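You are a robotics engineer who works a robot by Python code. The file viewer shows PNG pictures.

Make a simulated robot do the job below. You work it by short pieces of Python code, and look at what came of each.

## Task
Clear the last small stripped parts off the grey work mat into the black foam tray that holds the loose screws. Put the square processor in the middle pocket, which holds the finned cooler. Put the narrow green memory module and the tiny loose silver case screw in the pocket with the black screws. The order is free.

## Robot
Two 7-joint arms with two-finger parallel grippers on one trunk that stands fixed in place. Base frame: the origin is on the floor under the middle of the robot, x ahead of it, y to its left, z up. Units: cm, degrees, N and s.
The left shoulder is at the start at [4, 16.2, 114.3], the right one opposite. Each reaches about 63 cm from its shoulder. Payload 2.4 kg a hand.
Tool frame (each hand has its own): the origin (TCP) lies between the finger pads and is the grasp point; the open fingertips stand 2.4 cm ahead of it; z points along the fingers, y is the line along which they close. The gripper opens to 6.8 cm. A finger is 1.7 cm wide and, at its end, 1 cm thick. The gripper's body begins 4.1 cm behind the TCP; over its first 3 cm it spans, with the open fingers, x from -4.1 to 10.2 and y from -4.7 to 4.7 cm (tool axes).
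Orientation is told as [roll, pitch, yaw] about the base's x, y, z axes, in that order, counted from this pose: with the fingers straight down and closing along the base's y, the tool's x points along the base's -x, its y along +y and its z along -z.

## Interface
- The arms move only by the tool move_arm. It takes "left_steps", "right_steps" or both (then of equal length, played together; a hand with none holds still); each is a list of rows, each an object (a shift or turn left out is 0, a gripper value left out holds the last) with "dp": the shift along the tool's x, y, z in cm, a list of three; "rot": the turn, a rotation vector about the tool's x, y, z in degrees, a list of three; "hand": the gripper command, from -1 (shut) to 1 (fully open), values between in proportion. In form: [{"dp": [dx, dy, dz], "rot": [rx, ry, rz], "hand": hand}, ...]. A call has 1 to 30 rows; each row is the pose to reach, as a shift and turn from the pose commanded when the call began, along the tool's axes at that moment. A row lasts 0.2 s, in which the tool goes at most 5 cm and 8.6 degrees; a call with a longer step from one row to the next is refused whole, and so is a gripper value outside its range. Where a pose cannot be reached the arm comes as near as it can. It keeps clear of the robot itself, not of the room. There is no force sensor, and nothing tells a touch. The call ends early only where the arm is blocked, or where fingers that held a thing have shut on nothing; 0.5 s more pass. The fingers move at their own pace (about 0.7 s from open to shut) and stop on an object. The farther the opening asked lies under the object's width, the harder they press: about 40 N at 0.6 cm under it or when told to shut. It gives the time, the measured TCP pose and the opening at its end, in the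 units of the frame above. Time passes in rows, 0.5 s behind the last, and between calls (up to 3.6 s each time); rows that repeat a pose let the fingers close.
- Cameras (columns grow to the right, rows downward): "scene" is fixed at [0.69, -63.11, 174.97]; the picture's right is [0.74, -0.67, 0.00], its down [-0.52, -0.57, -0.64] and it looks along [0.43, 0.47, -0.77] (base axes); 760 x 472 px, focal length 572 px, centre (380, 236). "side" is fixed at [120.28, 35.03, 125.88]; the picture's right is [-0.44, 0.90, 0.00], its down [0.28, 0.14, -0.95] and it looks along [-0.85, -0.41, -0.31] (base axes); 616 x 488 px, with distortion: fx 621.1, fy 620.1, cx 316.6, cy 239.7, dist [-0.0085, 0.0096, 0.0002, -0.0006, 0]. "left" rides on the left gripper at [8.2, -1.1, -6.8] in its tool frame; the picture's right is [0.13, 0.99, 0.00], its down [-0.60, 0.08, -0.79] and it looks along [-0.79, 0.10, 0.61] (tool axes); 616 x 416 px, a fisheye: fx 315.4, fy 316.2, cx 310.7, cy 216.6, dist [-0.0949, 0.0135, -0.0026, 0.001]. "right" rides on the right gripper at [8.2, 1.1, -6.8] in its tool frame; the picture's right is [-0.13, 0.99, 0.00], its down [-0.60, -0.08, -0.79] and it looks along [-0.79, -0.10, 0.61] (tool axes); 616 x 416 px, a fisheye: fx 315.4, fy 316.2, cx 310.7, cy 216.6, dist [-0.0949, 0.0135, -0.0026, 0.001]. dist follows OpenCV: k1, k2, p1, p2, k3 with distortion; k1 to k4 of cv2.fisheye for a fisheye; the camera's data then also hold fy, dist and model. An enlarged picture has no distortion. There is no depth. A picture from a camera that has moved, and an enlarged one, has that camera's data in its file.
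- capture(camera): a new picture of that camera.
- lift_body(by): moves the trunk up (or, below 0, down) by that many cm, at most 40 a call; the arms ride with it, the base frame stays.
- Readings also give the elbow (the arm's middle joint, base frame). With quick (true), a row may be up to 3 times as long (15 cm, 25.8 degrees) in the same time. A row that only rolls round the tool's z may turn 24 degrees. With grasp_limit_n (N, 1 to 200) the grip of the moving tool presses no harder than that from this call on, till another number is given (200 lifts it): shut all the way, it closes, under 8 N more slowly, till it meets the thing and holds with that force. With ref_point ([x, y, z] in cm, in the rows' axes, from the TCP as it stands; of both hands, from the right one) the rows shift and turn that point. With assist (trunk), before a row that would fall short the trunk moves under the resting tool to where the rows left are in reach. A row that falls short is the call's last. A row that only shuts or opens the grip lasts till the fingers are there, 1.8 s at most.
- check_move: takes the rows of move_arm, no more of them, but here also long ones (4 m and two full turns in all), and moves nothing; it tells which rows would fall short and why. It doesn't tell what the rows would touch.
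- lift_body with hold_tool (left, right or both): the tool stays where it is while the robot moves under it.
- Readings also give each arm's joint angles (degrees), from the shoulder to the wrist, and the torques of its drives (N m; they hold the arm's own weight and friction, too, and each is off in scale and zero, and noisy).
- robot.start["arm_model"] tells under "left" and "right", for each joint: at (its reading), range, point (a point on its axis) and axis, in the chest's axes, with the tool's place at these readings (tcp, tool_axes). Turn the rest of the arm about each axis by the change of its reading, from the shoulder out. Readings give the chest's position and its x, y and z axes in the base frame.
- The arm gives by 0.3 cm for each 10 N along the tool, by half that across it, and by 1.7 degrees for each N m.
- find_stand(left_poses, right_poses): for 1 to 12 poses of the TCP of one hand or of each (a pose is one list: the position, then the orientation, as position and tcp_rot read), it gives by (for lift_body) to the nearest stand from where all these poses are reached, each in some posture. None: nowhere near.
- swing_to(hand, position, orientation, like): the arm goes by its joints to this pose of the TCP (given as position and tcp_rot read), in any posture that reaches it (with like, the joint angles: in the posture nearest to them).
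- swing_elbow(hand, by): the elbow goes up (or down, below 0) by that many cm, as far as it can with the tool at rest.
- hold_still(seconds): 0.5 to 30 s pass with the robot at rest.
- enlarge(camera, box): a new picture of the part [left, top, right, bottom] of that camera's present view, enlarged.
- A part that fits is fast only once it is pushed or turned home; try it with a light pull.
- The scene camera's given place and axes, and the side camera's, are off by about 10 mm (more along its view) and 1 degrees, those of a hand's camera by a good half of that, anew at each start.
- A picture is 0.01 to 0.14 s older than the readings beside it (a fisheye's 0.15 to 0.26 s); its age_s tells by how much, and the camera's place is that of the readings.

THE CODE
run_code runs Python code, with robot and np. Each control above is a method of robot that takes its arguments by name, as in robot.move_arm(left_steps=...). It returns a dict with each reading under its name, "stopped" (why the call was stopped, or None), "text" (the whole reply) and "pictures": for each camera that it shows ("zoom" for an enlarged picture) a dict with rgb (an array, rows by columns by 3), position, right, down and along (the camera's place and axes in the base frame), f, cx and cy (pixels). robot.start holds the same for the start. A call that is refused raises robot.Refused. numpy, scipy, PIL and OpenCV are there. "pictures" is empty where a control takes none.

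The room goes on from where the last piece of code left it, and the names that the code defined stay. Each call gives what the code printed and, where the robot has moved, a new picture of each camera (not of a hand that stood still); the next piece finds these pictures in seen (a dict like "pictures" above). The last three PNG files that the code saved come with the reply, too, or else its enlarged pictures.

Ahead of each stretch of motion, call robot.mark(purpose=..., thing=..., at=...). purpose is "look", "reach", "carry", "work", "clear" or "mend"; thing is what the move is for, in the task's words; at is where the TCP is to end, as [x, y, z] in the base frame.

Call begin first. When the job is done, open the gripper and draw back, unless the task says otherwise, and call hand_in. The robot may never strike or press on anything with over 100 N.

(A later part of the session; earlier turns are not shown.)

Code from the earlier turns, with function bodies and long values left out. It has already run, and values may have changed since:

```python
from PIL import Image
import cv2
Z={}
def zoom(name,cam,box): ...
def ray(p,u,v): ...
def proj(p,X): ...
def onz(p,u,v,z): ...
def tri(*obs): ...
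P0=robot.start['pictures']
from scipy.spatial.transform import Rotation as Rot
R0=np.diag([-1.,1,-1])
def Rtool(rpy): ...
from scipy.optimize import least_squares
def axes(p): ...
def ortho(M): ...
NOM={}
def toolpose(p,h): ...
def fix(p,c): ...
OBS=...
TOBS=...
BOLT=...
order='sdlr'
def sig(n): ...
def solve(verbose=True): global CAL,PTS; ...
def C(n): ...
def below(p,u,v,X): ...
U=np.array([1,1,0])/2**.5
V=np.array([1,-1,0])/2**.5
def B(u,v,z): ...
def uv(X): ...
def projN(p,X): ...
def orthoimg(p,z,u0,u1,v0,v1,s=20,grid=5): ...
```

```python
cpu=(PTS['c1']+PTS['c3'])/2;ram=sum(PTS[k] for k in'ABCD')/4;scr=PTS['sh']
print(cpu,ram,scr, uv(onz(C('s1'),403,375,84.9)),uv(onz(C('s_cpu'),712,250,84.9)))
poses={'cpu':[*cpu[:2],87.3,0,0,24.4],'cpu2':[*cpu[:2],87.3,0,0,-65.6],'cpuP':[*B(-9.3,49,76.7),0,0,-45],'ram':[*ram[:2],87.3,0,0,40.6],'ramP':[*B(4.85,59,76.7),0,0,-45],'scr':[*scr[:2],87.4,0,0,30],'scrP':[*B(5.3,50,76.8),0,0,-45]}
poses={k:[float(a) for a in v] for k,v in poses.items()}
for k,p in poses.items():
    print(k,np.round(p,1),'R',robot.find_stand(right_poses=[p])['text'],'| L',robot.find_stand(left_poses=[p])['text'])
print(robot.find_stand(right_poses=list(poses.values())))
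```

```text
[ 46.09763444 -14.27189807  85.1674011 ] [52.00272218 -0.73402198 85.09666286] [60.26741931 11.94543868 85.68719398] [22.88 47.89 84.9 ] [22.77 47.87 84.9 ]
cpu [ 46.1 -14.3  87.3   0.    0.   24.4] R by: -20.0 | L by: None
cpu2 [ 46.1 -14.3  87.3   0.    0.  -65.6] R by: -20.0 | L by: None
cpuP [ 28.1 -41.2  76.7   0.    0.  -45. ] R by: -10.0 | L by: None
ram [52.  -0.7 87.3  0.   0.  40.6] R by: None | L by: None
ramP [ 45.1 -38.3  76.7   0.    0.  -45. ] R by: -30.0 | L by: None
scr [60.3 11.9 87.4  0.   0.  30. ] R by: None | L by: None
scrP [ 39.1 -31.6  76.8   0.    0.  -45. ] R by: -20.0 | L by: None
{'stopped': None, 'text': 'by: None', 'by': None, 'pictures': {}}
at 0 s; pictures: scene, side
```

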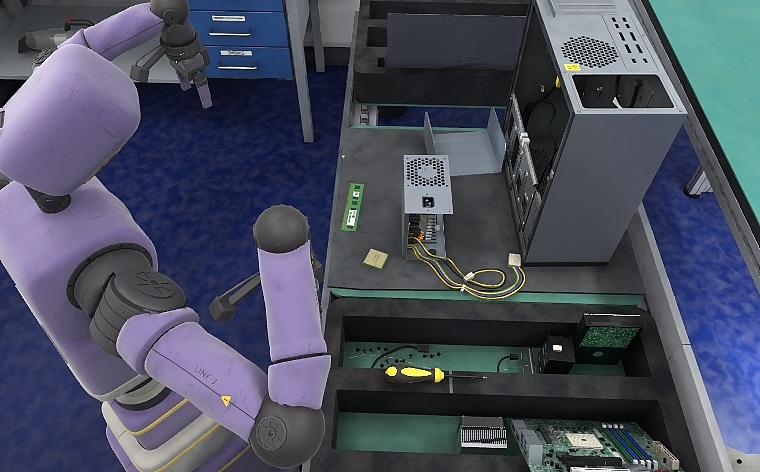

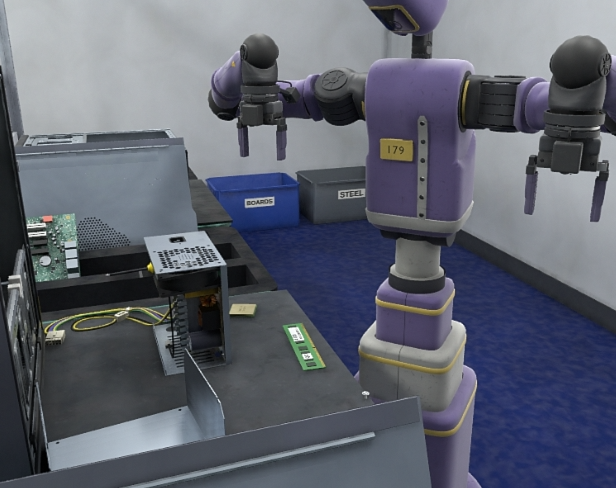

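```python
import time
def rpy(R): return [float(a) for a in Rot.from_matrix(R@R0.T).as_euler('xyz',degrees=True)]
def Ryt(yaw,tilt,roll=0):
    # tilt>0: fingers lean forward (toward heading yaw), body back
    return Rot.from_euler('z',yaw,degrees=True).as_matrix()@Rot.from_euler('y',-tilt,degrees=True).as_matrix()@Rot.from_euler('x',roll,degrees=True).as_matrix()@R0
def tippose(tip,R): return [float(a) for a in np.array(tip)-2.4*R[:,2]]+rpy(R)
t=time.time()
for name,pt,yaws in(('ram',[*ram[:2],85.2],[40.6]),('ram-3',[*(ram[:2]-3*np.array([.76,.65])),85.2],[40.6]),('scr',[*scr[:2],85.4],[0,27])):
  for yaw in yaws:
    for tilt in(10,20,30,40,50,60,70,80):
        p=tippose(pt,Ryt(yaw,tilt))
        print(name,yaw,tilt,'R',robot.find_stand(right_poses=[p])['by'],'L',robot.find_stand(left_poses=[p])['by'])
print(time.time()-t)
```

```text
ram 40.6 10 R None L None
ram 40.6 20 R -20.0 L None
ram 40.6 30 R -20.0 L None
ram 40.6 40 R -20.0 L -20.0
ram 40.6 50 R -10.0 L -20.0
ram 40.6 60 R -10.0 L -20.0
ram 40.6 70 R -10.0 L -30.0
ram 40.6 80 R -10.0 L -30.0
ram-3 40.6 10 R -20.0 L None
ram-3 40.6 20 R -20.0 L None
ram-3 40.6 30 R -20.0 L -20.0
ram-3 40.6 40 R -10.0 L -20.0
ram-3 40.6 50 R -10.0 L -20.0
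ram-3 40.6 60 R -10.0 L -20.0
ram-3 40.6 70 R -10.0 L -30.0
ram-3 40.6 80 R -10.0 L -20.0
scr 0 10 R None L None
scr 0 20 R None L None
scr 0 30 R None L None
scr 0 40 R None L -20.0
scr 0 50 R None L -20.0
scr 0 60 R None L -20.0
scr 0 70 R -30.0 L -20.0
scr 0 80 R -30.0 L -20.0
scr 27 10 R None L None
scr 27 20 R None L None
scr 27 30 R None L None
scr 27 40 R None L -20.0
scr 27 50 R None L -20.0
scr 27 60 R -30.0 L -30.0
scr 27 70 R -30.0 L -30.0
scr 27 80 R -30.0 L -30.0
7.740173101425171
at 0 s; pictures: scene, side
```

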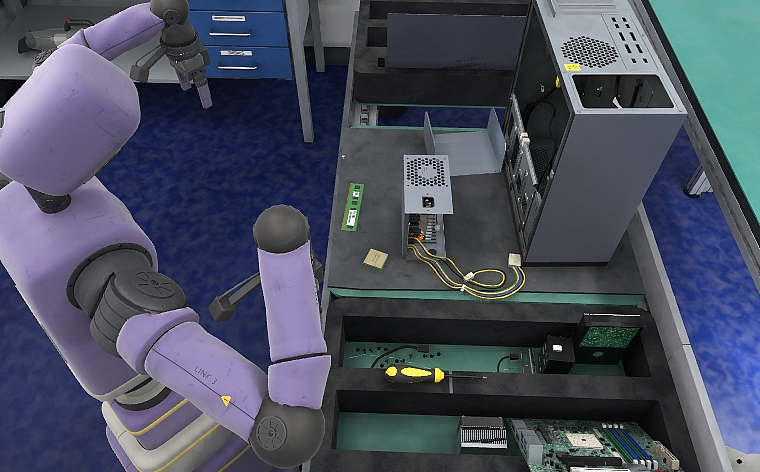

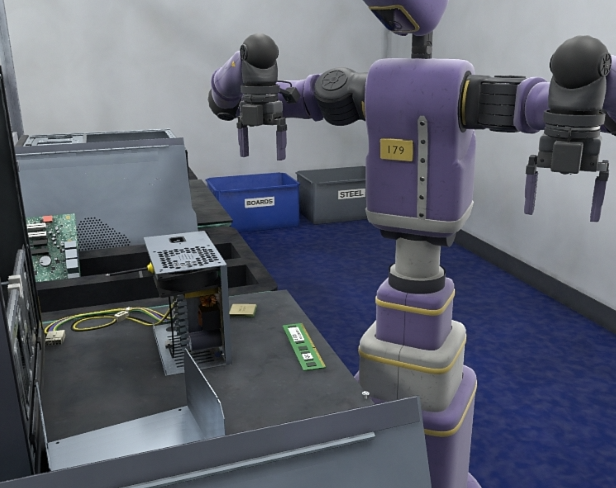

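```python
AM=robot.start['arm_model']
def fk(h,q,pts=False):
    m=AM[h];R=np.eye(3);t=np.zeros(3);J=[]
    for i in range(7):
        a=np.array(m['axis'][i]);a=a/np.linalg.norm(a);p=np.array(m['point'][i])
        J.append(R@p+t)
        Ri=Rot.from_rotvec(a*np.radians(q[i]-m['at'][i])).as_matrix()
        t=t+R@(p-Ri@p);R=R@Ri
    P=R@np.array(m['tcp'])+t;T=R@np.array(m['tool_axes']).T
    return (P,T,J) if pts else (P,T)
for e in(2,10,20,30,40,50,60,90):
    q=list(AM['right']['at']);q[3]=e;P,T,J=fk('right',q,True);print(e,np.linalg.norm(J[5]-J[1]).round(2),np.linalg.norm(P-J[5]).round(2))
for z in(70,80,90,100,114,130,150):
    out=[]
    for x in(60,63,65,66,67,68,69,70,72,75):
        b=robot.find_stand(right_poses=[[x,-16.2,z]+rpy(Ryt(0,89))])['by'];out.append((x,b))
        if b is None:break
    print(z,out)
```

```text
2 46.09 16.6
10 46.28 16.6
20 46.21 16.6
30 45.79 16.6
40 45.02 16.6
50 43.91 16.6
60 42.47 16.6
90 36.26 16.6
70 [(60, -30.0), (63, -30.0), (65, -30.0), (66, -30.0), (67, -30.0), (68, -30.0), (69, None)]
80 [(60, -30.0), (63, -30.0), (65, -30.0), (66, -30.0), (67, -30.0), (68, -30.0), (69, -30.0), (70, -30.0), (72, None)]
90 [(60, -20.0), (63, -30.0), (65, -30.0), (66, -30.0), (67, -30.0), (68, -30.0), (69, -30.0), (70, None)]
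100 [(60, -20.0), (63, -20.0), (65, -20.0), (66, -20.0), (67, -20.0), (68, None)]
114 [(60, 0.0), (63, 0.0), (65, None)]
130 [(60, 10.0), (63, 10.0), (65, None)]
150 [(60, 30.0), (63, None)]
at 0 s; pictures: scene, side
```

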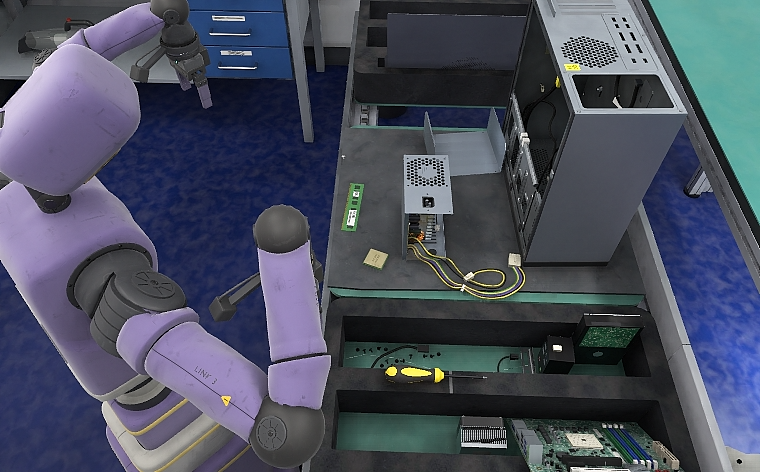

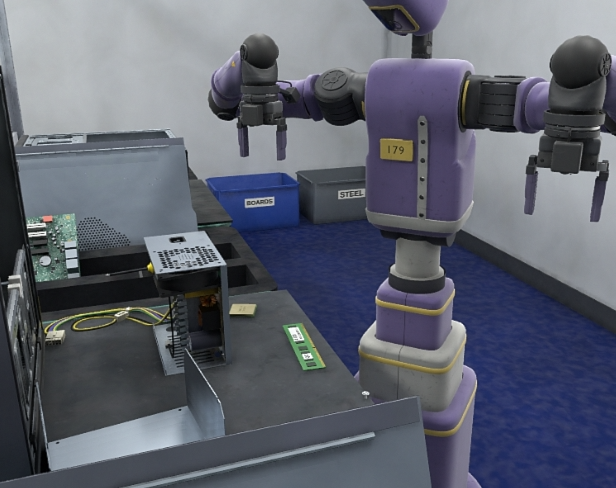

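```python
def maxr(c,ang,force,want):
    lo,hi=50,72;d=np.array([np.cos(np.radians(ang)),0,np.sin(np.radians(ang))])
    for _ in range(7):
        m=(lo+hi)/2;p=[float(a) for a in np.array(c)+m*d]+rpy(Ryt(0,min(89,90+ang)) if ang<=0 else Ryt(0,90+ang))
        b=robot.find_stand(right_poses=[p]+force)['by']
        if b==want:lo=m
        else:hi=m
    return (np.array(c)+lo*d)[[0,2]]
for want,c,force in((0,[4,-16.2,114],[]),(-20,[8,-16.2,94],[[67,-16.2,100]+rpy(Ryt(0,89))]),(-30,[11,-16.2,84],[[70,-16.2,80]+rpy(Ryt(0,89))])):
    pts=np.array([maxr(c,a,force,want) for a in(-50,-25,0,25,50)])
    s=least_squares(lambda x:np.linalg.norm(pts-x[:2],axis=1)-x[2],[c[0],c[2],60]);print(want,s.x.round(2),s.fun.round(2),pts.round(1).tolist())
```

```text
0 [ 13.48 114.24  47.78] [ 0.66 -2.29  3.23 -2.19  0.6 ] [[38.6, 72.8], [52.7, 91.3], [64.5, 114.0], [53.1, 136.9], [38.8, 155.5]]
-20 [ 3.93 98.99 60.02] [ 0.38 -0.2  -1.27  1.84 -0.75] [[42.7, 52.7], [56.9, 71.2], [62.5, 94.0], [62.4, 119.3], [46.7, 140.1]]
-30 [ 9.73 83.86 60.53] [-0.01  0.02  0.02 -0.04  0.02] [[49.4, 38.2], [64.9, 58.9], [70.3, 84.0], [64.7, 109.1], [49.3, 129.7]]
at 0 s; pictures: scene, side
```

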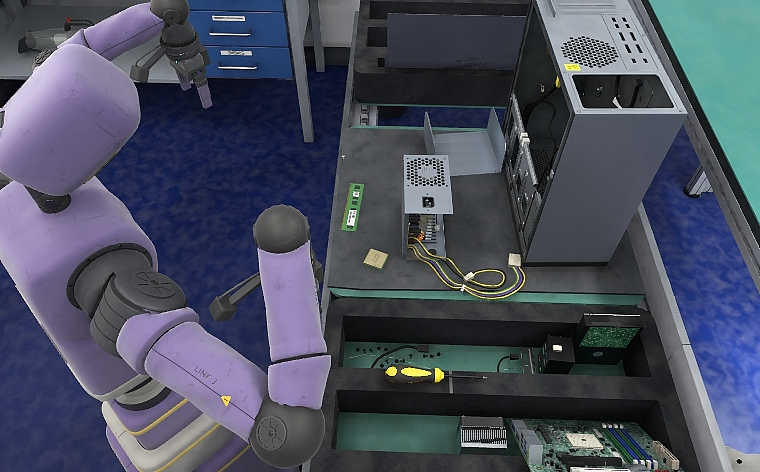

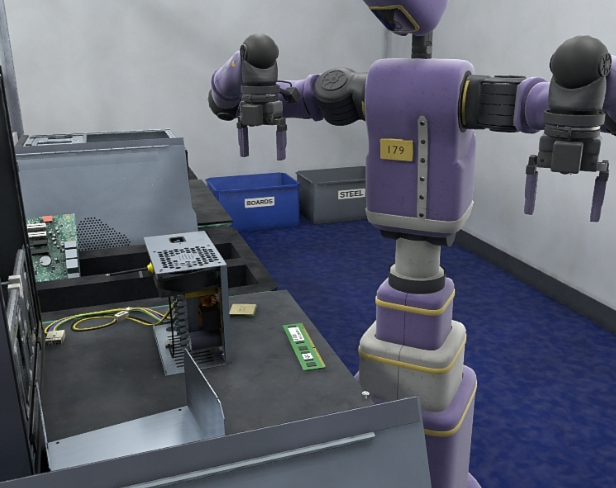

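```python
from scipy.spatial.transform import Slerp
last=robot.start
cur={'p':np.array(last['right_position'],float),'R':Rtool(last['right_tcp_rot'])}
print(toolpose(P0['right'],'right'))
def row(p,R,p0,R0_,hand=None):
    d={'dp':[float(a) for a in R0_.T@(p-p0)],'rot':[float(a) for a in Rot.from_matrix(R0_.T@R).as_rotvec(degrees=True)]}
    if hand is not None:d['hand']=float(hand)
    return d
def chk(wps):
    r=robot.check_move(right_steps=[row(np.array(p,float),R,cur['p'],cur['R']) for p,R in wps]);return r
r=chk([([44,-14,96],Ryt(24.4,0)),([46.1,-14.3,87.3],Ryt(24.4,0)),([44,-14,96],Ryt(24.4,0)),(B(-9.3,49,94),Ryt(-45,0)),(B(-9.3,49,76.7),Ryt(-45,0))])
print(r)
for x in(46,47,48,49,50,51):
    print(x-4.1,chk([([40,-16.2,97.6],Ryt(0,0)),([x,-16.2,97.6],Ryt(0,0))])['text'])
```

```text
(array([ 21.82, -24.37, 106.65]), array([[-1.00000000e+00, -2.02748232e-16,  6.91810857e-16],
       [ 2.02748232e-16,  1.00000000e+00,  3.93542806e-20],
       [ 6.91810857e-16, -3.93542806e-20, -1.00000000e+00]]))
{'stopped': None, 'text': 'every row is in reach', 'every row is in reach': '', 'pictures': {}}
41.9 every row is in reach
42.9 every row is in reach
43.9 every row is in reach
44.9 every row is in reach
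45.9 every row is in reach
46.9 right hand would fall short: row 2 (row 2: the arm is stretched; short by 0.5 cm and 0.0 degrees; the last pose is in reach with the trunk moved by -5.0 cm; with assist the robot looks for a place from which the rows are in reach)
at 0 s; pictures: scene, side
```

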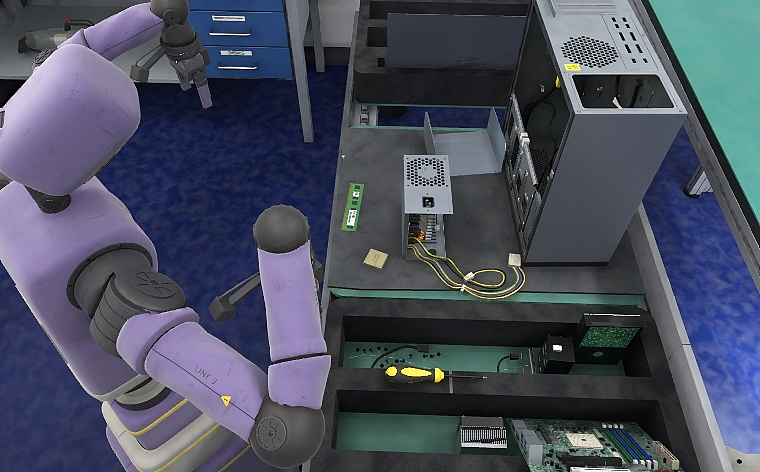

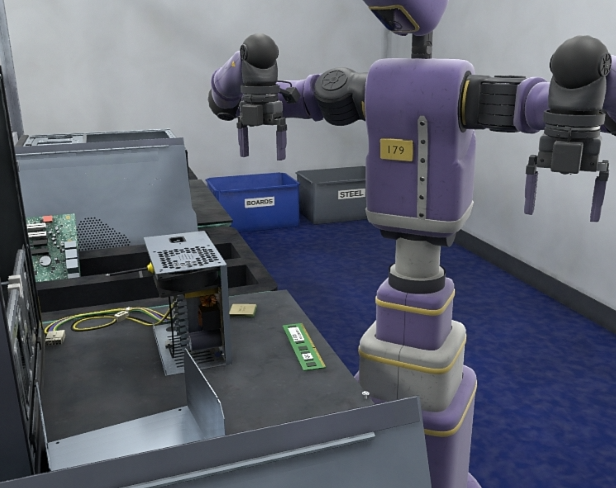

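```python
cur={'p':np.array([21.8,-24.37,106.63]),'R':R0.copy(),'w':6.8}
def W(w): return float(np.clip(w/3.4-1,-1,1))
def plan(wps,vmax=3.6,amax=7.5,blend=3.0,nmin=3):
    # polyline through (pos,R) with rounded corners and eased speed
    P=[cur['p']]+[np.array(w[0],float) for w in wps];Rs=Rot.from_matrix([cur['R']]+[w[1] for w in wps])
    L=[max(np.linalg.norm(P[i+1]-P[i])/vmax,np.degrees((Rs[i].inv()*Rs[i+1]).magnitude())/amax,1e-3) for i in range(len(wps))]
    T=np.concatenate([[0],np.cumsum(L)]);sl=Slerp(T,Rs);P=np.array(P)
    def at(t):
        h=min(blend/vmax,t,T[-1]-t);ts=np.clip(t+np.linspace(-h,h,11),0,T[-1])
        return np.array([np.interp(ts,T,P[:,k]).mean() for k in range(3)]),sl(ts).mean().as_matrix()
    n=nmin
    while True:
        k=np.arange(n)+.5;v=np.minimum(1,np.minimum(k,n-k)/2.0)
        if v.sum()>=T[-1]:break
        n+=1
    ts=np.cumsum(v)/v.sum()*T[-1];ts[-1]=T[-1]
    return [at(t) for t in ts]
def report(r):
    global last;last=r
    print('t',r['time'],'stopped',r['stopped'],'| cmd',cur['p'].round(2),np.round(rpy(cur['R']),1),'| pos',r['right_position'],r['right_tcp_rot'],'w',r['right_gripper_width'])
    print('  q',r['right_joint angles'],'tau',r['right_joint torques'],'elbow',r['right_elbow'],'chest',r['chest position'])
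def go(wps,w=None,dry=False,extra={},wfrac=(0,.7),**kw):
    path=plan(wps,**kw);n=len(path)
    rows=[]
    for i,(p,R) in enumerate(path):
        hand=None
        if w is not None and (i+1)/n>=wfrac[0]: hand=W(w)
        rows.append(row(p,R,cur['p'],cur['R'],hand))
    c=robot.check_move(right_steps=rows)['text']
    if dry or 'every row' not in c:
        print(n,'rows',c);return path
    r=robot.move_arm(right_steps=rows,**extra)
    cur['p'],cur['R']=path[-1]
    if w is not None:cur['w']=w
    report(r)
    if r['stopped']:print(r['text'])
    return r
def grip(w,**extra):
    r=robot.move_arm(right_steps=[{'hand':W(w)}],**extra);cur['w']=w;report(r);return r
L=lambda a:[round(float(x),2) for x in a]
robot.mark(purpose='reach',thing='square processor',at=L([cpu[0],cpu[1],87.35]))
r=go([([45.2,-13.5,92.0],Ryt(24.4,0))],w=5.4)
print(r['text']);print(r['pictures'].keys())
```

```text
t 3.6 stopped None | cmd [ 45.2 -13.5  92. ] [ 0.   0.  24.4] | pos [44.9, -13.51, 92.09] [0.0, 0.3, 24.6] w 5.4
  q [77.0, 27.9, -71.5, 69.2, 71.8, -93.5, 13.7] tau [9.65, 0.67, 3.36, 1.18, 0.11, -0.07, 0.03] elbow [25.38, -25.18, 108.02] chest [2.63, 0.13, 114.32]
time: 3.6
left_position: [38.16, 29.71, 106.19]
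left_tcp_rot: [0.0, 0.0, 0.0]
left_gripper_width: 6.79
left_joint angles: [97.8, 62.0, -73.6, 87.1, 90.4, -108.9, 25.4]
left_joint torques: [8.09, -0.23, 3.17, 0.44, 0.01, -0.03, -0.04]
left_elbow: [17.36, 36.36, 115.74]
right_position: [44.9, -13.51, 92.09]
right_tcp_rot: [0.0, 0.3, 24.6]
right_gripper_width: 5.4
right_joint angles: [77.0, 27.9, -71.5, 69.2, 71.8, -93.5, 13.7]
right_joint torques: [9.65, 0.67, 3.36, 1.18, 0.11, -0.07, 0.03]
right_elbow: [25.38, -25.18, 108.02]
right joints allow a turn about the tool's z of: [160.0, -180.0]
trunk travel left (down, up): [-35.7, 49.2]
chest position: [2.63, 0.13, 114.32]
chest axes: [[0.9961, -0.0001, -0.088], [0.0, 1.0, -0.001], [0.088, 0.001, 0.9961]]
dict_keys([])
at 4 s; pictures: scene, right, side
```

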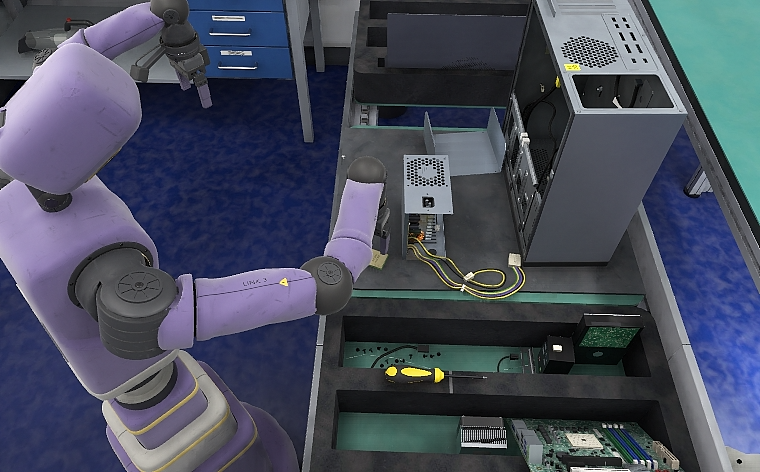

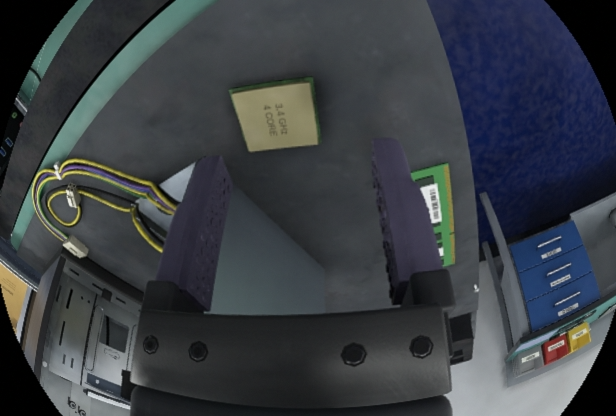

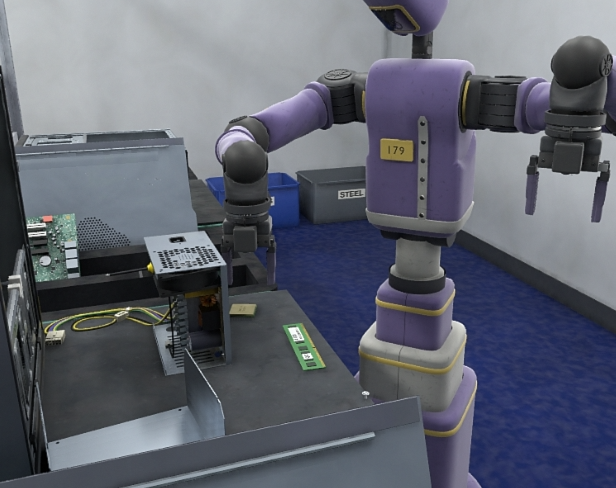

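```python
Z['r1']=seen['right'];p,R=toolpose(Z['r1'],'right');print(p,rpy(R))
zoom('r_cpu1','right',[215,55,335,175]);zoom('d_g1','side',[195,215,325,330]);zoom('r_f1','right',[165,100,495,330])
p,R=toolpose(Z['r_cpu1'],'right');print(p,rpy(R))
c2=PTS['c1']+PTS['c3']-PTS['c4']
for X in(PTS['c1'],c2,PTS['c3'],PTS['c4']):print(proj(C('r_cpu1'),X).round(1))
for y in(-2.81,2.81):
    for x in(-.82,.82):print(x,y,proj(C('d_g1'),p+R@[x,y,2.4]).round(1),proj(C('r_f1'),p+R@[x,y,2.4]).round(1))
for k in('A','D','sh'):print(k,proj(C('r_f1'),PTS[k]).round(1))
```

```text
[ 44.98590029 -13.44948386  91.94260958] [-0.051727375863800364, 0.33685185762100606, 24.58898622713622]
r_cpu1 {'f': 1296.1, 'cx': 485.1, 'cy': 787.8}
d_g1 {'f': 2628.8, 'cx': 547.3, 'cy': 104.7}
r_f1 {'f': 474.9, 'cx': 260.3, 'cy': 311.4}
[ 44.98590029 -13.44948386  91.94260958] [-0.051727375863800364, 0.33685185762100606, 24.58898622713622]
[538.1 482.5]
[230. 512.]
[123.8 214.1]
[502.  167.9]
-0.82 -2.81 [184.8 296.8] [140.2 262.2]
0.82 -2.81 [191.8 279.6] [117.6 214.1]
-0.82 2.81 [339.4 297.5] [356.4 243.2]
0.82 2.81 [343.9 280.2] [358.6 190.2]
A [501.4 391.8]
D [490.  225.9]
sh [553.  445.6]
at 4 s; pictures: 262_zoom.png, 263_zoom.png, 264_zoom.png
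```

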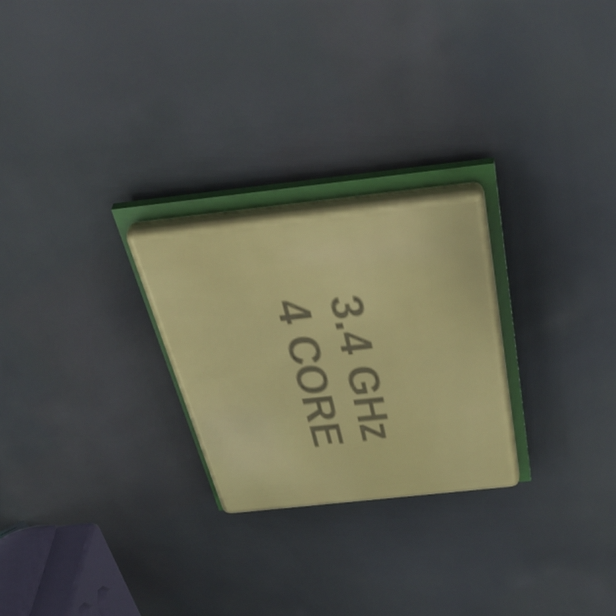

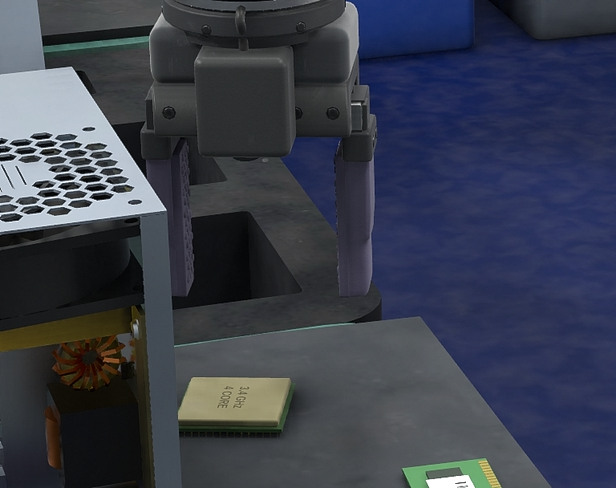

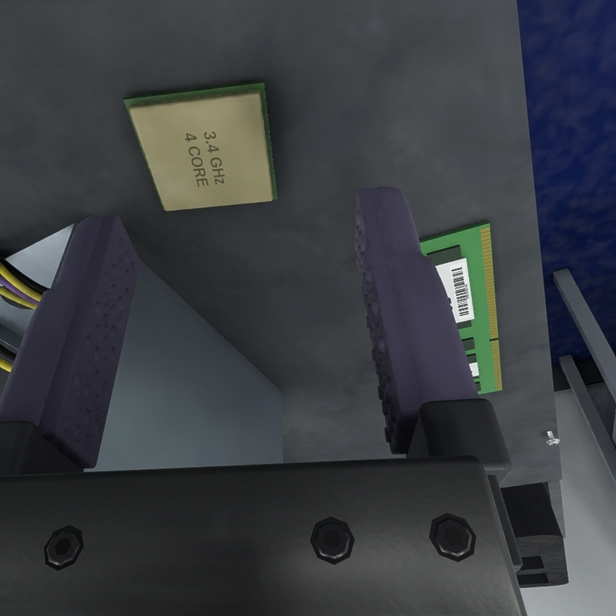

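```python
OBS['c1']+=[('r_cpu1',531,480)];OBS['c3']+=[('r_cpu1',112,210)];OBS['c4']+=[('r_cpu1',495,164)];OBS['c2']=[('s_cpu',548,189),('r_cpu1',221,510)]
OBS['A']+=[('r_f1',501,391)];OBS['D']+=[('r_f1',490,224)];OBS['sh']+=[('r_f1',554,442)]
TOBS+=[('d_g1','r1','right',(-.85,-2.7,2.4),186,296),('d_g1','r1','right',(.85,-2.7,2.4),193,280),('d_g1','r1','right',(-.85,2.7,2.4),339,296)]
solve()
cpu=sum(PTS[k] for k in('c1','c2','c3','c4'))/4
e=PTS['c1']-PTS['c4']+PTS['c2']-PTS['c3'];print(cpu,np.degrees(np.arctan2(e[1],e[0])))
print('pin bottom',below(C('d_cpu'),428,337,PTS['c1']+[-.1,-.2,0]),'lid',below(C('d_cpu'),430,293,PTS['c1']+[-.1,-.2,0]))
```

```text
sh r_f1 [-1.1  2.9]
cost 18.4507584178619 b [ 1.87  1.6   2.91 -5.03  0.11 -0.03]
s [ 0.36 -0.16 -0.71 -0.73  0.69  0.45]
d [-0.12 -0.08 -0.3  -0.05 -0.2   0.35]
l [-0.44  0.09 -0.52 -0.07 -0.52 -0.09]
r [ 0.51 -0.07  0.63  0.53 -0.09 -0.37]
A [56.1   4.69 85.06] [0.06 0.05 0.05]
B [58.04  2.42 85.06] [0.06 0.05 0.05]
C [47.88 -6.29 85.07] [0.05 0.05 0.05]
D [45.93 -4.   85.07] [0.05 0.04 0.05]
sh [60.24 11.88 85.63] [0.07 0.05 0.06]
st [60.3  11.91 84.81] [0.07 0.06 0.06]
c1 [ 47.09 -11.72  85.14] [0.04 0.03 0.05]
c4 [ 43.43 -13.36  85.16] [0.04 0.03 0.05]
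c3 [ 45.05 -17.03  85.24] [0.07 0.04 0.1 ]
p1 [60.34 -7.02 98.85] [0.12 0.1  0.08]
p2 [ 66.54 -13.04  98.87] [0.13 0.11 0.08]
p3 [ 56.11 -23.77  98.86] [0.12 0.1  0.08]
p4 [ 49.88 -17.87  98.84] [0.12 0.1  0.08]
k1 [ 33.37 -19.19  84.09] [0.1  0.08 0.09]
k2 [ 26.15 -26.34  84.07] [0.09 0.08 0.09]
k3 [ 23.12 -29.35  84.07] [0.09 0.08 0.09]
k4 [ 16.17 -36.34  84.08] [0.09 0.08 0.09]
sd [ 43.14 -45.45  84.85] [0.12 0.11 0.14]
c2 [ 48.73 -15.38  85.17] [0.09 0.04 0.1 ]
[ 46.07678735 -14.36922149  85.17706193] 24.111471754551605
pin bottom [ 47.00932589 -11.94050111  84.82323856] lid [ 46.9831959  -11.8995623   85.42843789]
at 4 s; pictures: none, as the robot has not moved
```

```python
Rg=Ryt(24.0,0.3)
r=go([([46.25,-14.41,89.3],Rg),([46.25,-14.41,87.38],Rg)],vmax=1.2,blend=1.0)
def look(n,cam,box):
    z=zoom(n,cam,box)
    if cam=='right':
        p,R=toolpose(z,'right');print('tool by cam',p.round(2),np.round(rpy(R),2),'tip',(p+2.4*R[:,2]).round(2))
    return z
look('r_g2','right',[170,110,450,300]);look('d_g2','side',[208,265,298,335])
```

```text
t 5.3 stopped None | cmd [ 46.25 -14.41  87.38] [ 0.  -0.3 24. ] | pos [46.13, -14.31, 87.35] [-0.1, 0.1, 23.8] w 5.4
  q [73.0, 24.6, -72.5, 58.6, 68.7, -86.1, 7.8] tau [9.4, 0.0, 2.64, 0.8, 0.02, 0.07, -0.02] elbow [25.29, -23.95, 106.76] chest [2.63, 0.14, 114.33]
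r_g2 {'f': 597.3, 'cx': 309.7, 'cy': 335.5}
tool by cam [ 46.15 -14.48  87.44] [-0.12 -0.09 24.  ] tip [ 46.16 -14.48  85.04]
d_g2 {'f': 4252.3, 'cx': 743.4, 'cy': -169.7}
at 5 s; pictures: scene, right, side, 267_zoom.png, 268_zoom.png
```

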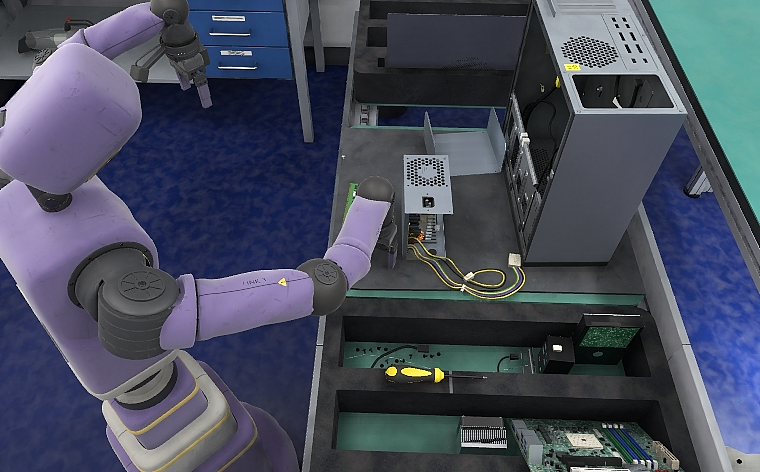

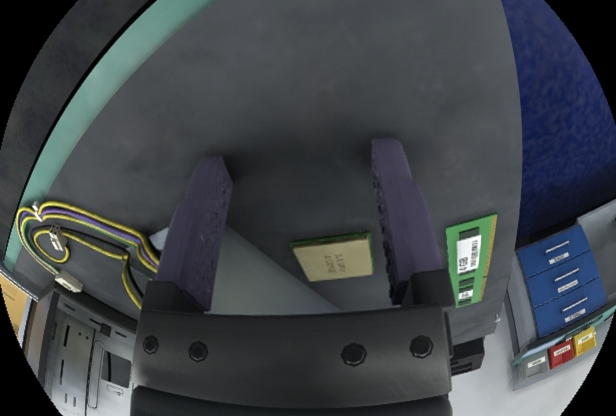

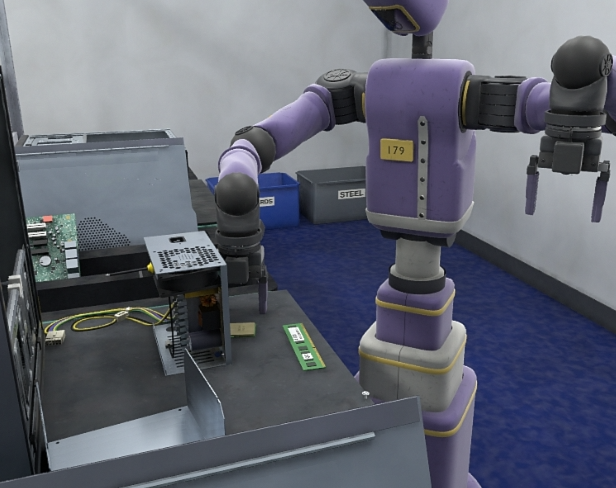

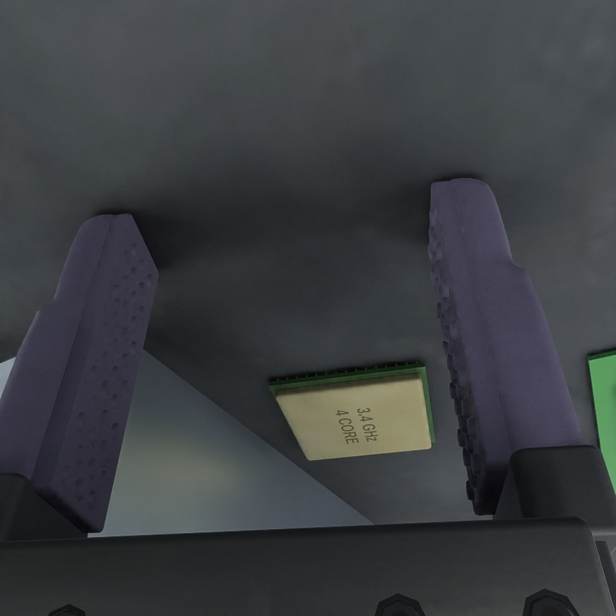

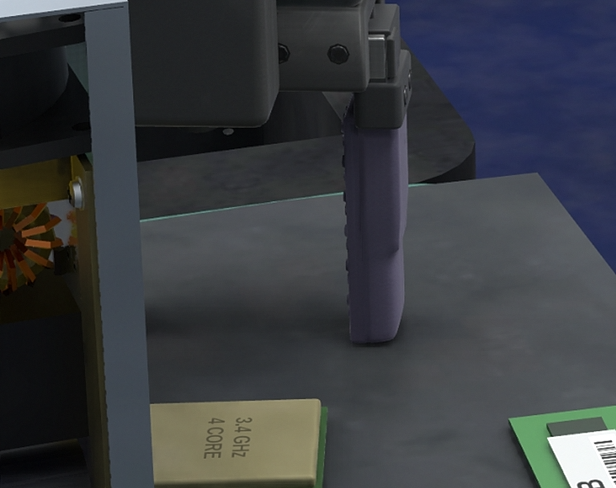

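```python
look('r_cpu3','right',[280,215,385,295]);look('d_cpu3','side',[218,310,268,350]);look('s_3','scene',[320,140,470,290])
```

```text
r_cpu3 {'f': 1767.7, 'cx': 177.3, 'cy': 81.3}
tool by cam [ 46.15 -14.48  87.44] [-0.12 -0.09 24.  ] tip [ 46.16 -14.48  85.04]
d_cpu3 {'f': 7560.5, 'cx': 1203.7, 'cy': -857.5}
s_3 {'f': 1798.2, 'cx': 332.8, 'cy': 302.1}
at 5 s; pictures: 270_zoom.png, 271_zoom.png, 272_zoom.png
```

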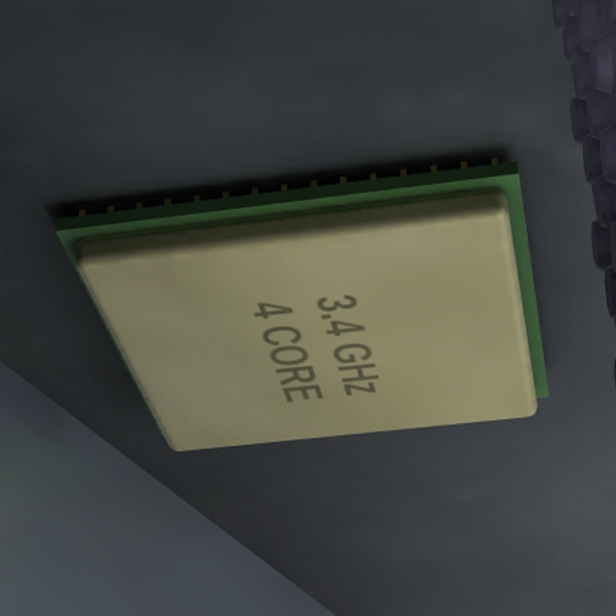

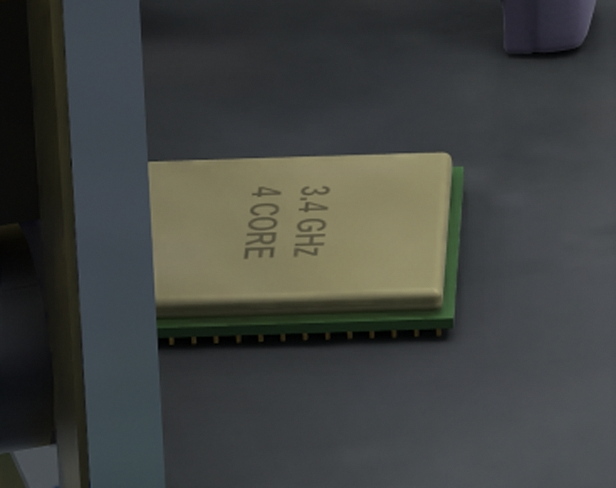

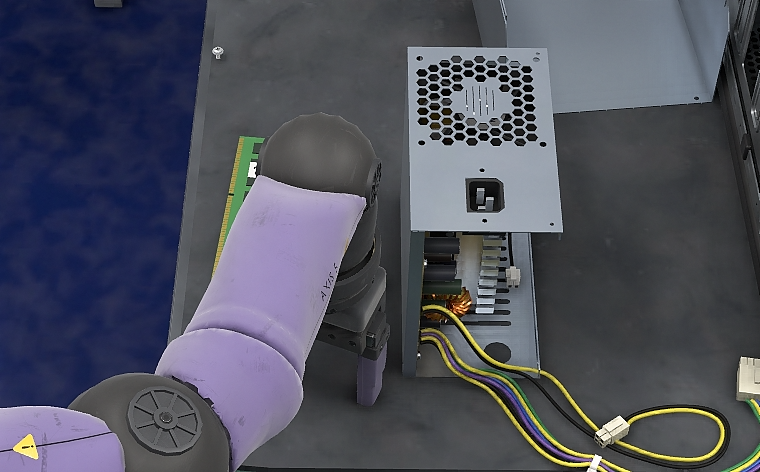

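```python
n1=tri((C('r_cpu3'),549,397),(C('d_cpu3'),454,318));n4=tri((C('r_cpu3'),519,175),(C('d_cpu3'),464,167));print(n1,n4)
zz=(n1[0][2]+n4[0][2])/2
n1=onz(C('r_cpu3'),549,397,zz);n4=onz(C('r_cpu3'),519,175,zz);n3=onz(C('r_cpu3'),56,232,zz)
cpu=(n1+n3)/2;e=n1-n4;f=n4-n3
print(cpu,uv(cpu),np.degrees(np.arctan2(e[1],e[0])),np.degrees(np.arctan2(f[1],f[0]))-90,np.linalg.norm(e),np.linalg.norm(f))
print([uv(x) for x in(n1,n4,n3,n1+n3-n4)])
p,R=toolpose(Z['r_g2'],'right')
def onplane(pic,u,v,p0,n):
    o,d=ray(pic,u,v);return o+d*((p0-o)@n)/(d@n)
for name,u,v,x in(('tip in',351,342,-.82),('tip out',396,338,-.82),('finger out',400,135,-.85),('block out',409,85,-1.0),('body corner',367,89,-1.87),('box corner',268,122,-4.1)):
    print(name,(R.T@(onplane(C('d_g2'),u,v,p+R@[x,0,0],R[:,0])-p)).round(2))
```

```text
(array([52.78, -8.05, 85.2 ]), [0.02, 0.02]) (array([ 49.29, -10.03,  85.2 ]), [0.02, 0.02])
[ 52.05834285 -10.80217     85.2       ] [29.17 44.45 85.2 ] 29.57490797689108 29.79348130759172 4.0128254584136425 4.042823995638117
[array([31.64, 43.03, 85.2 ]), array([27.77, 41.96, 85.2 ]), array([26.71, 45.87, 85.2 ]), array([30.58, 46.93, 85.2 ])]
tip in [-0.82  2.84  2.5 ]
tip out [-0.82  3.87  2.39]
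finger out [-0.85  4.11 -2.57]
block out [-1.    4.36 -3.82]
body corner [-1.87  3.54 -4.07]
box corner [-4.1   1.68 -4.18]
at 5 s; pictures: none, as the robot has not moved
```

```python
def boxpts(x,y,z,n=5):
    g=np.stack(np.meshgrid(np.linspace(*x,n),np.linspace(*y,n),np.linspace(*z,n)),-1).reshape(-1,3);return g
def handpts(w):
    d={}
    h=w/2
    d['finger']=np.vstack([boxpts((-.85,.85),(s*h,s*(h+1.15)),(0,2.4)) for s in(-1,1)]+[boxpts((-.85,.85),(s*h,s*(h+1.4)),(-3,0)) for s in(-1,1)])
    d['slider']=np.vstack([boxpts((-1.05,1.05),(s*h,s*(h+1.66)),(-5.5,-3)) for s in(-1,1)])
    d['body']=boxpts((-2,2),(-3.6,3.6),(-8.5,-4.1))
    d['box']=boxpts((-4.1,-2),(-1.7,1.7),(-8.2,-4.1))
    d['cam']=boxpts((6.6,10.2),(-1,3.2),(-9.5,-4.6))
    a=np.linspace(0,2*np.pi,24,endpoint=False)
    d['wrist']=np.vstack([np.stack([3.7*np.cos(a),3.7*np.sin(a),np.full(24,z)],1) for z in np.arange(-20,-8,1.)])
    return d
OB={'psu':((22.6,37.9),(47.7,56.5),(84,98.9)),'mat':((14.5,58),(33.1,95),(70,84.83)),'wallmat':((10.03,14),(33,95),(70,84.1)),'div1':((-4.4,-.12),(33,95),(70,84.1)),'div2':((-18.6,-14.25),(33,95),(70,84.1)),'endwall':((-30,12),(33,37.15),(70,84.1)),
'floor':((-30,12),(33,95),(70,74.25)),'driver':((-3.5,-.3),(45,55.2),(84,87.2)),'shaft':((-2.2,-1.2),(55,62.8),(84,85.8)),'cooler':((-12.5,-6.5),(58,67),(74,81)),'panel':((-32,-19),(38,80),(84,103))}
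def clear(path,w,top=5):
    H=handpts(w);best={}
    for i,(p,R) in enumerate(path):
        for hn,pt in H.items():
            X=p+pt@R.T;Q=np.stack([X@U,X@V,X[:,2]],1)
            for on,b in OB.items():
                b=np.array(b);e=np.maximum(b[:,0]-Q,Q-b[:,1]);d=np.where((e>0).any(1),np.linalg.norm(np.maximum(e,0),axis=1),e.max(1)).min()
                if d<best.get((hn,on),(99,))[0]:best[(hn,on)]=(round(float(d),2),i)
    print(len(path),'rows',sorted(best.items(),key=lambda t:t[1])[:top])
def T(tip,R): return (np.array(tip,float)-2.4*R[:,2],R)
Rc=Ryt(-60.3,14)
w1=[T(B(22.9,41.8,87.3),Ryt(14,2)),T(B(26.5,42.6,89.3),Rc)]
clear(go(w1,dry=True,amax=8.2),5.4)
back=np.array([-np.cos(np.radians(-60.3)),-np.sin(np.radians(-60.3)),0])
tipc=np.array([cpu[0],cpu[1],85.12])+.35*back
clear([T(tipc,Rc)],5.4)
```

```text
13 rows every row is in reach
13 rows [(('finger', 'mat'), (0.58, 0)), (('body', 'psu'), (0.95, 0)), (('slider', 'psu'), (1.0, 0)), (('finger', 'psu'), (1.24, 0)), (('wrist', 'psu'), (1.39, 0))]
1 rows [(('finger', 'mat'), (0.08, 0)), (('box', 'psu'), (0.82, 0)), (('finger', 'psu'), (1.78, 0)), (('body', 'psu'), (2.28, 0)), (('wrist', 'psu'), (2.65, 0))]
at 5 s; pictures: scene, side
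```

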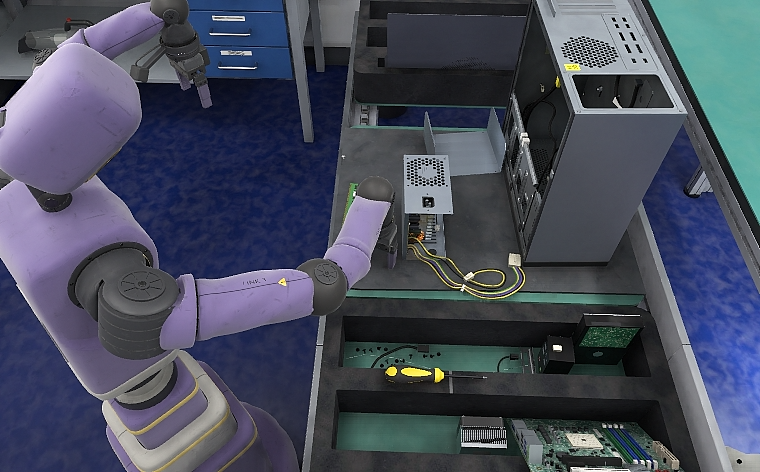

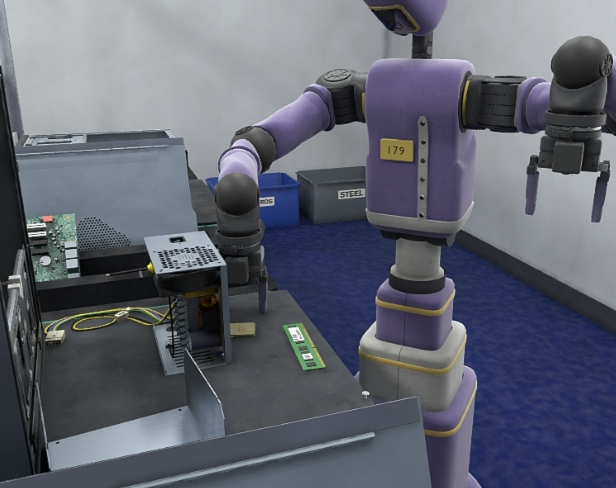

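```python
robot.mark(purpose='reach',thing='square processor',at=L(T(tipc,Rc)[0]))
r=go(w1,amax=8.2)
if not r['stopped']:
    r=robot.lift_body(by=-16,hold_tool='right');report(r);print(r['text'])
look('r_4','right',[200,60,440,260])
```

```text
t 8.2 stopped None | cmd [ 48.57 -10.88  91.63] [  0.  -14.  -60.3] | pos [48.38, -10.94, 91.46] [-0.4, -14.0, -60.3] w 5.4
  q [76.5, 13.2, -68.7, 55.4, 51.8, -95.3, 97.6] tau [10.99, -0.43, 2.36, 1.18, -0.13, -0.1, 0.04] elbow [27.11, -19.39, 107.69] chest [2.66, 0.21, 114.48]
t 11.3 stopped None | cmd [ 48.57 -10.88  91.63] [  0.  -14.  -60.3] | pos [48.44, -10.94, 91.73] [0.1, -13.9, -60.2] w 5.4
  q [102.1, 17.4, -66.2, 66.8, 66.2, -116.1, 102.0] tau [9.99, -0.3, 3.06, 0.99, -0.05, -0.12, 0.06] elbow [30.05, -20.96, 99.99] chest [5.13, 0.12, 98.64]
time: 11.3
left_position: [38.11, 29.64, 90.15]
left_tcp_rot: [0.0, 0.0, 0.1]
left_gripper_width: 6.79
left_joint angles: [90.8, 65.0, -55.8, 95.9, 88.0, -115.3, 29.2]
left_joint torques: [6.72, 0.75, 2.95, 0.47, -0.03, -0.01, -0.05]
left_elbow: [18.54, 36.86, 97.55]
right_position: [48.44, -10.94, 91.73]
right_tcp_rot: [0.1, -13.9, -60.2]
right_gripper_width: 5.4
right_joint angles: [102.1, 17.4, -66.2, 66.8, 66.2, -116.1, 102.0]
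right_joint torques: [9.99, -0.3, 3.06, 0.99, -0.05, -0.12, 0.06]
right_elbow: [30.05, -20.96, 99.99]
trunk travel left (down, up): [-19.7, 65.2]
chest position: [5.13, 0.12, 98.64]
chest axes: [[0.9815, -0.0003, -0.1916], [0.0, 1.0, -0.0014], [0.1916, 0.0013, 0.9815]]
r_4 {'f': 665.3, 'cx': 280.0, 'cy': 461.0}
tool by cam [ 48.39 -10.87  91.69] [-6.000e-02 -1.413e+01 -6.010e+01] tip [ 48.68 -11.37  89.36]
at 11 s; pictures: scene, right, left, side, 278_zoom.png
```

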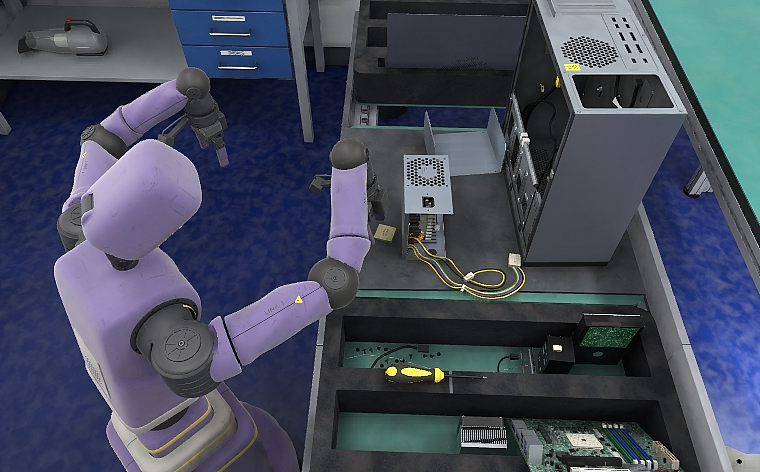

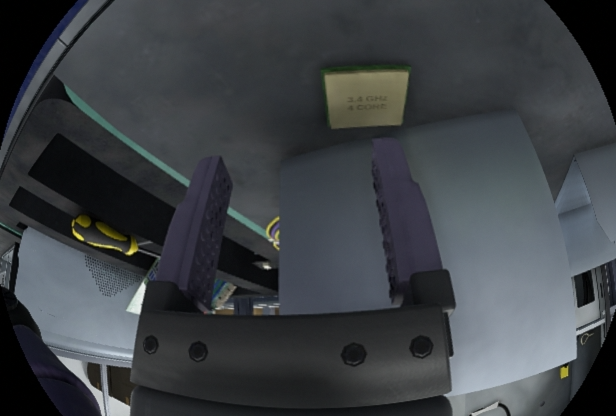

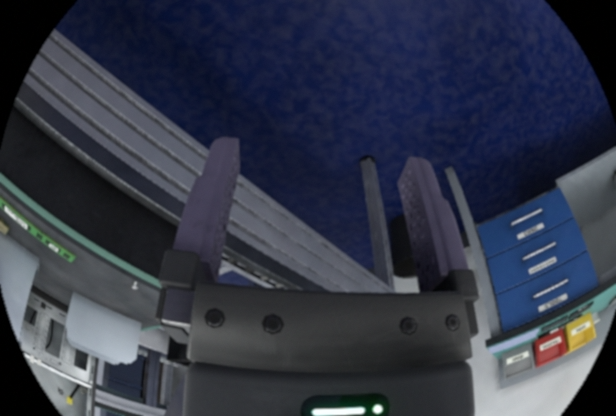

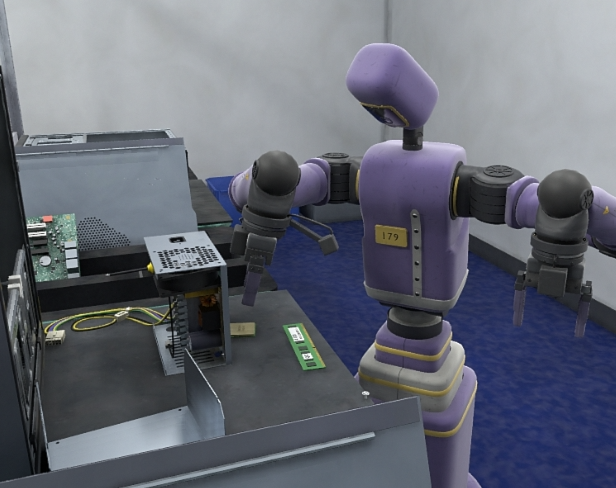

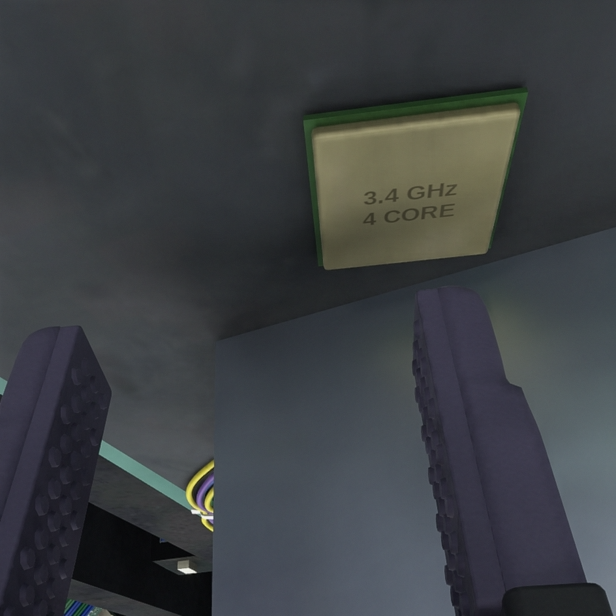

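```python
a=onz(C('r_4'),527,92,85.2);b=onz(C('r_4'),304,121,85.2);c=onz(C('r_4'),318,265,85.2);print(a,b,c,(a+c)/2,np.linalg.norm(a-b),np.linalg.norm(c-b))
print(n1,n4,n3)
print(tri((C('r_4'),527,92),(C('r_cpu3'),549,397),(C('d_cpu3'),454,318)),tri((C('r_4'),304,121),(C('r_cpu3'),519,175),(C('d_cpu3'),464,167)))
print(uv(onz(C('r_4'),217,340,84.85)),uv(onz(C('r_4'),615,227,84.85)))
off=np.array([-.14,-.02,.05])
tg=tipc+[0,0,.0]-off
w2=[T(tg-1.9*Rc[:,2],Rc),T(tg,Rc)]
clear(go(w2,dry=True,vmax=1.3,blend=.9),5.4)
```

```text
[52.66144915 -7.97270732 85.2       ] [49.20714338 -9.96952072 85.2       ] [ 51.15193805 -13.42615652  85.2       ] [ 51.9066936  -10.69943192  85.2       ] 3.9899238221641538 3.966176672709781
[52.79895284 -8.05765708 85.2       ] [ 49.30895375 -10.03823136  85.2       ] [ 51.31773285 -13.54668292  85.2       ]
(array([52.74, -8.04, 85.18]), [0.07, 0.06, 0.01]) (array([ 49.26, -10.03,  85.19]), [0.05, 0.05, 0.0])
[22.82 47.9  84.85] [33.31 47.64 84.85]
7 rows every row is in reach
7 rows [(('finger', 'mat'), (0.03, 6)), (('box', 'psu'), (0.73, 6)), (('finger', 'psu'), (1.69, 6)), (('body', 'psu'), (2.2, 6)), (('wrist', 'psu'), (2.57, 6))]
at 11 s; pictures: scene, side
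```

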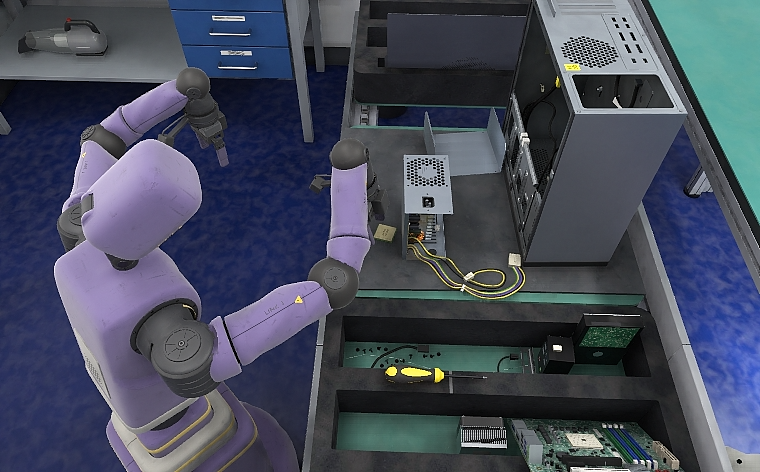

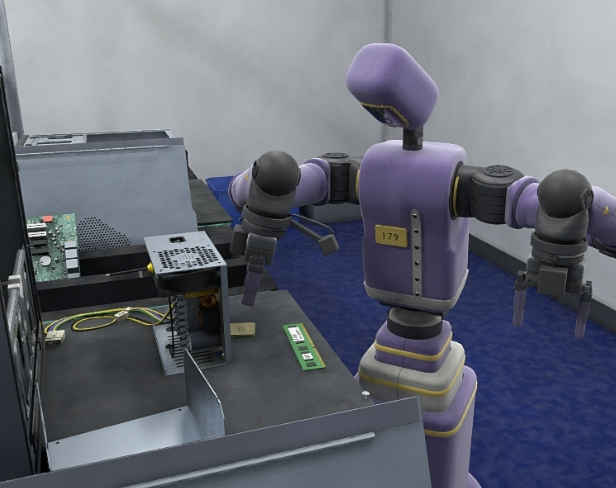

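```python
tg=np.array([51.98,-10.75,85.10])+.35*back+[.14,.02,0]
w2=[T(tg-1.9*Rc[:,2],Rc),T(tg,Rc)]
r=go(w2,vmax=1.3,blend=.9)
look('r_5','right',[190,90,430,260]);look('d_5','side',[213,295,278,345]);look('s_5','scene',[350,195,430,250])
```

```text
t 13.6 stopped None | cmd [51.66 -9.92 87.43] [  0.  -14.  -60.3] | pos [51.47, -9.9, 87.46] [0.1, -13.9, -60.2] w 5.4
  q [101.0, 10.9, -72.2, 51.9, 64.4, -105.8, 96.1] tau [9.88, 0.59, 2.5, 0.66, -0.1, -0.16, 0.03] elbow [30.44, -18.56, 98.99] chest [5.22, 0.14, 98.52]
r_5 {'f': 699.2, 'cx': 309.9, 'cy': 418.2}
tool by cam [51.48 -9.85 87.58] [ 5.000e-02 -1.406e+01 -6.019e+01] tip [ 51.78 -10.36  85.26]
d_5 {'f': 5880.8, 'cx': 981.1, 'cy': -517.7}
s_5 {'f': 4904.1, 'cx': 294.2, 'cy': 351.9}
at 14 s; pictures: scene, right, side, 284_zoom.png, 285_zoom.png, 286_zoom.png
```

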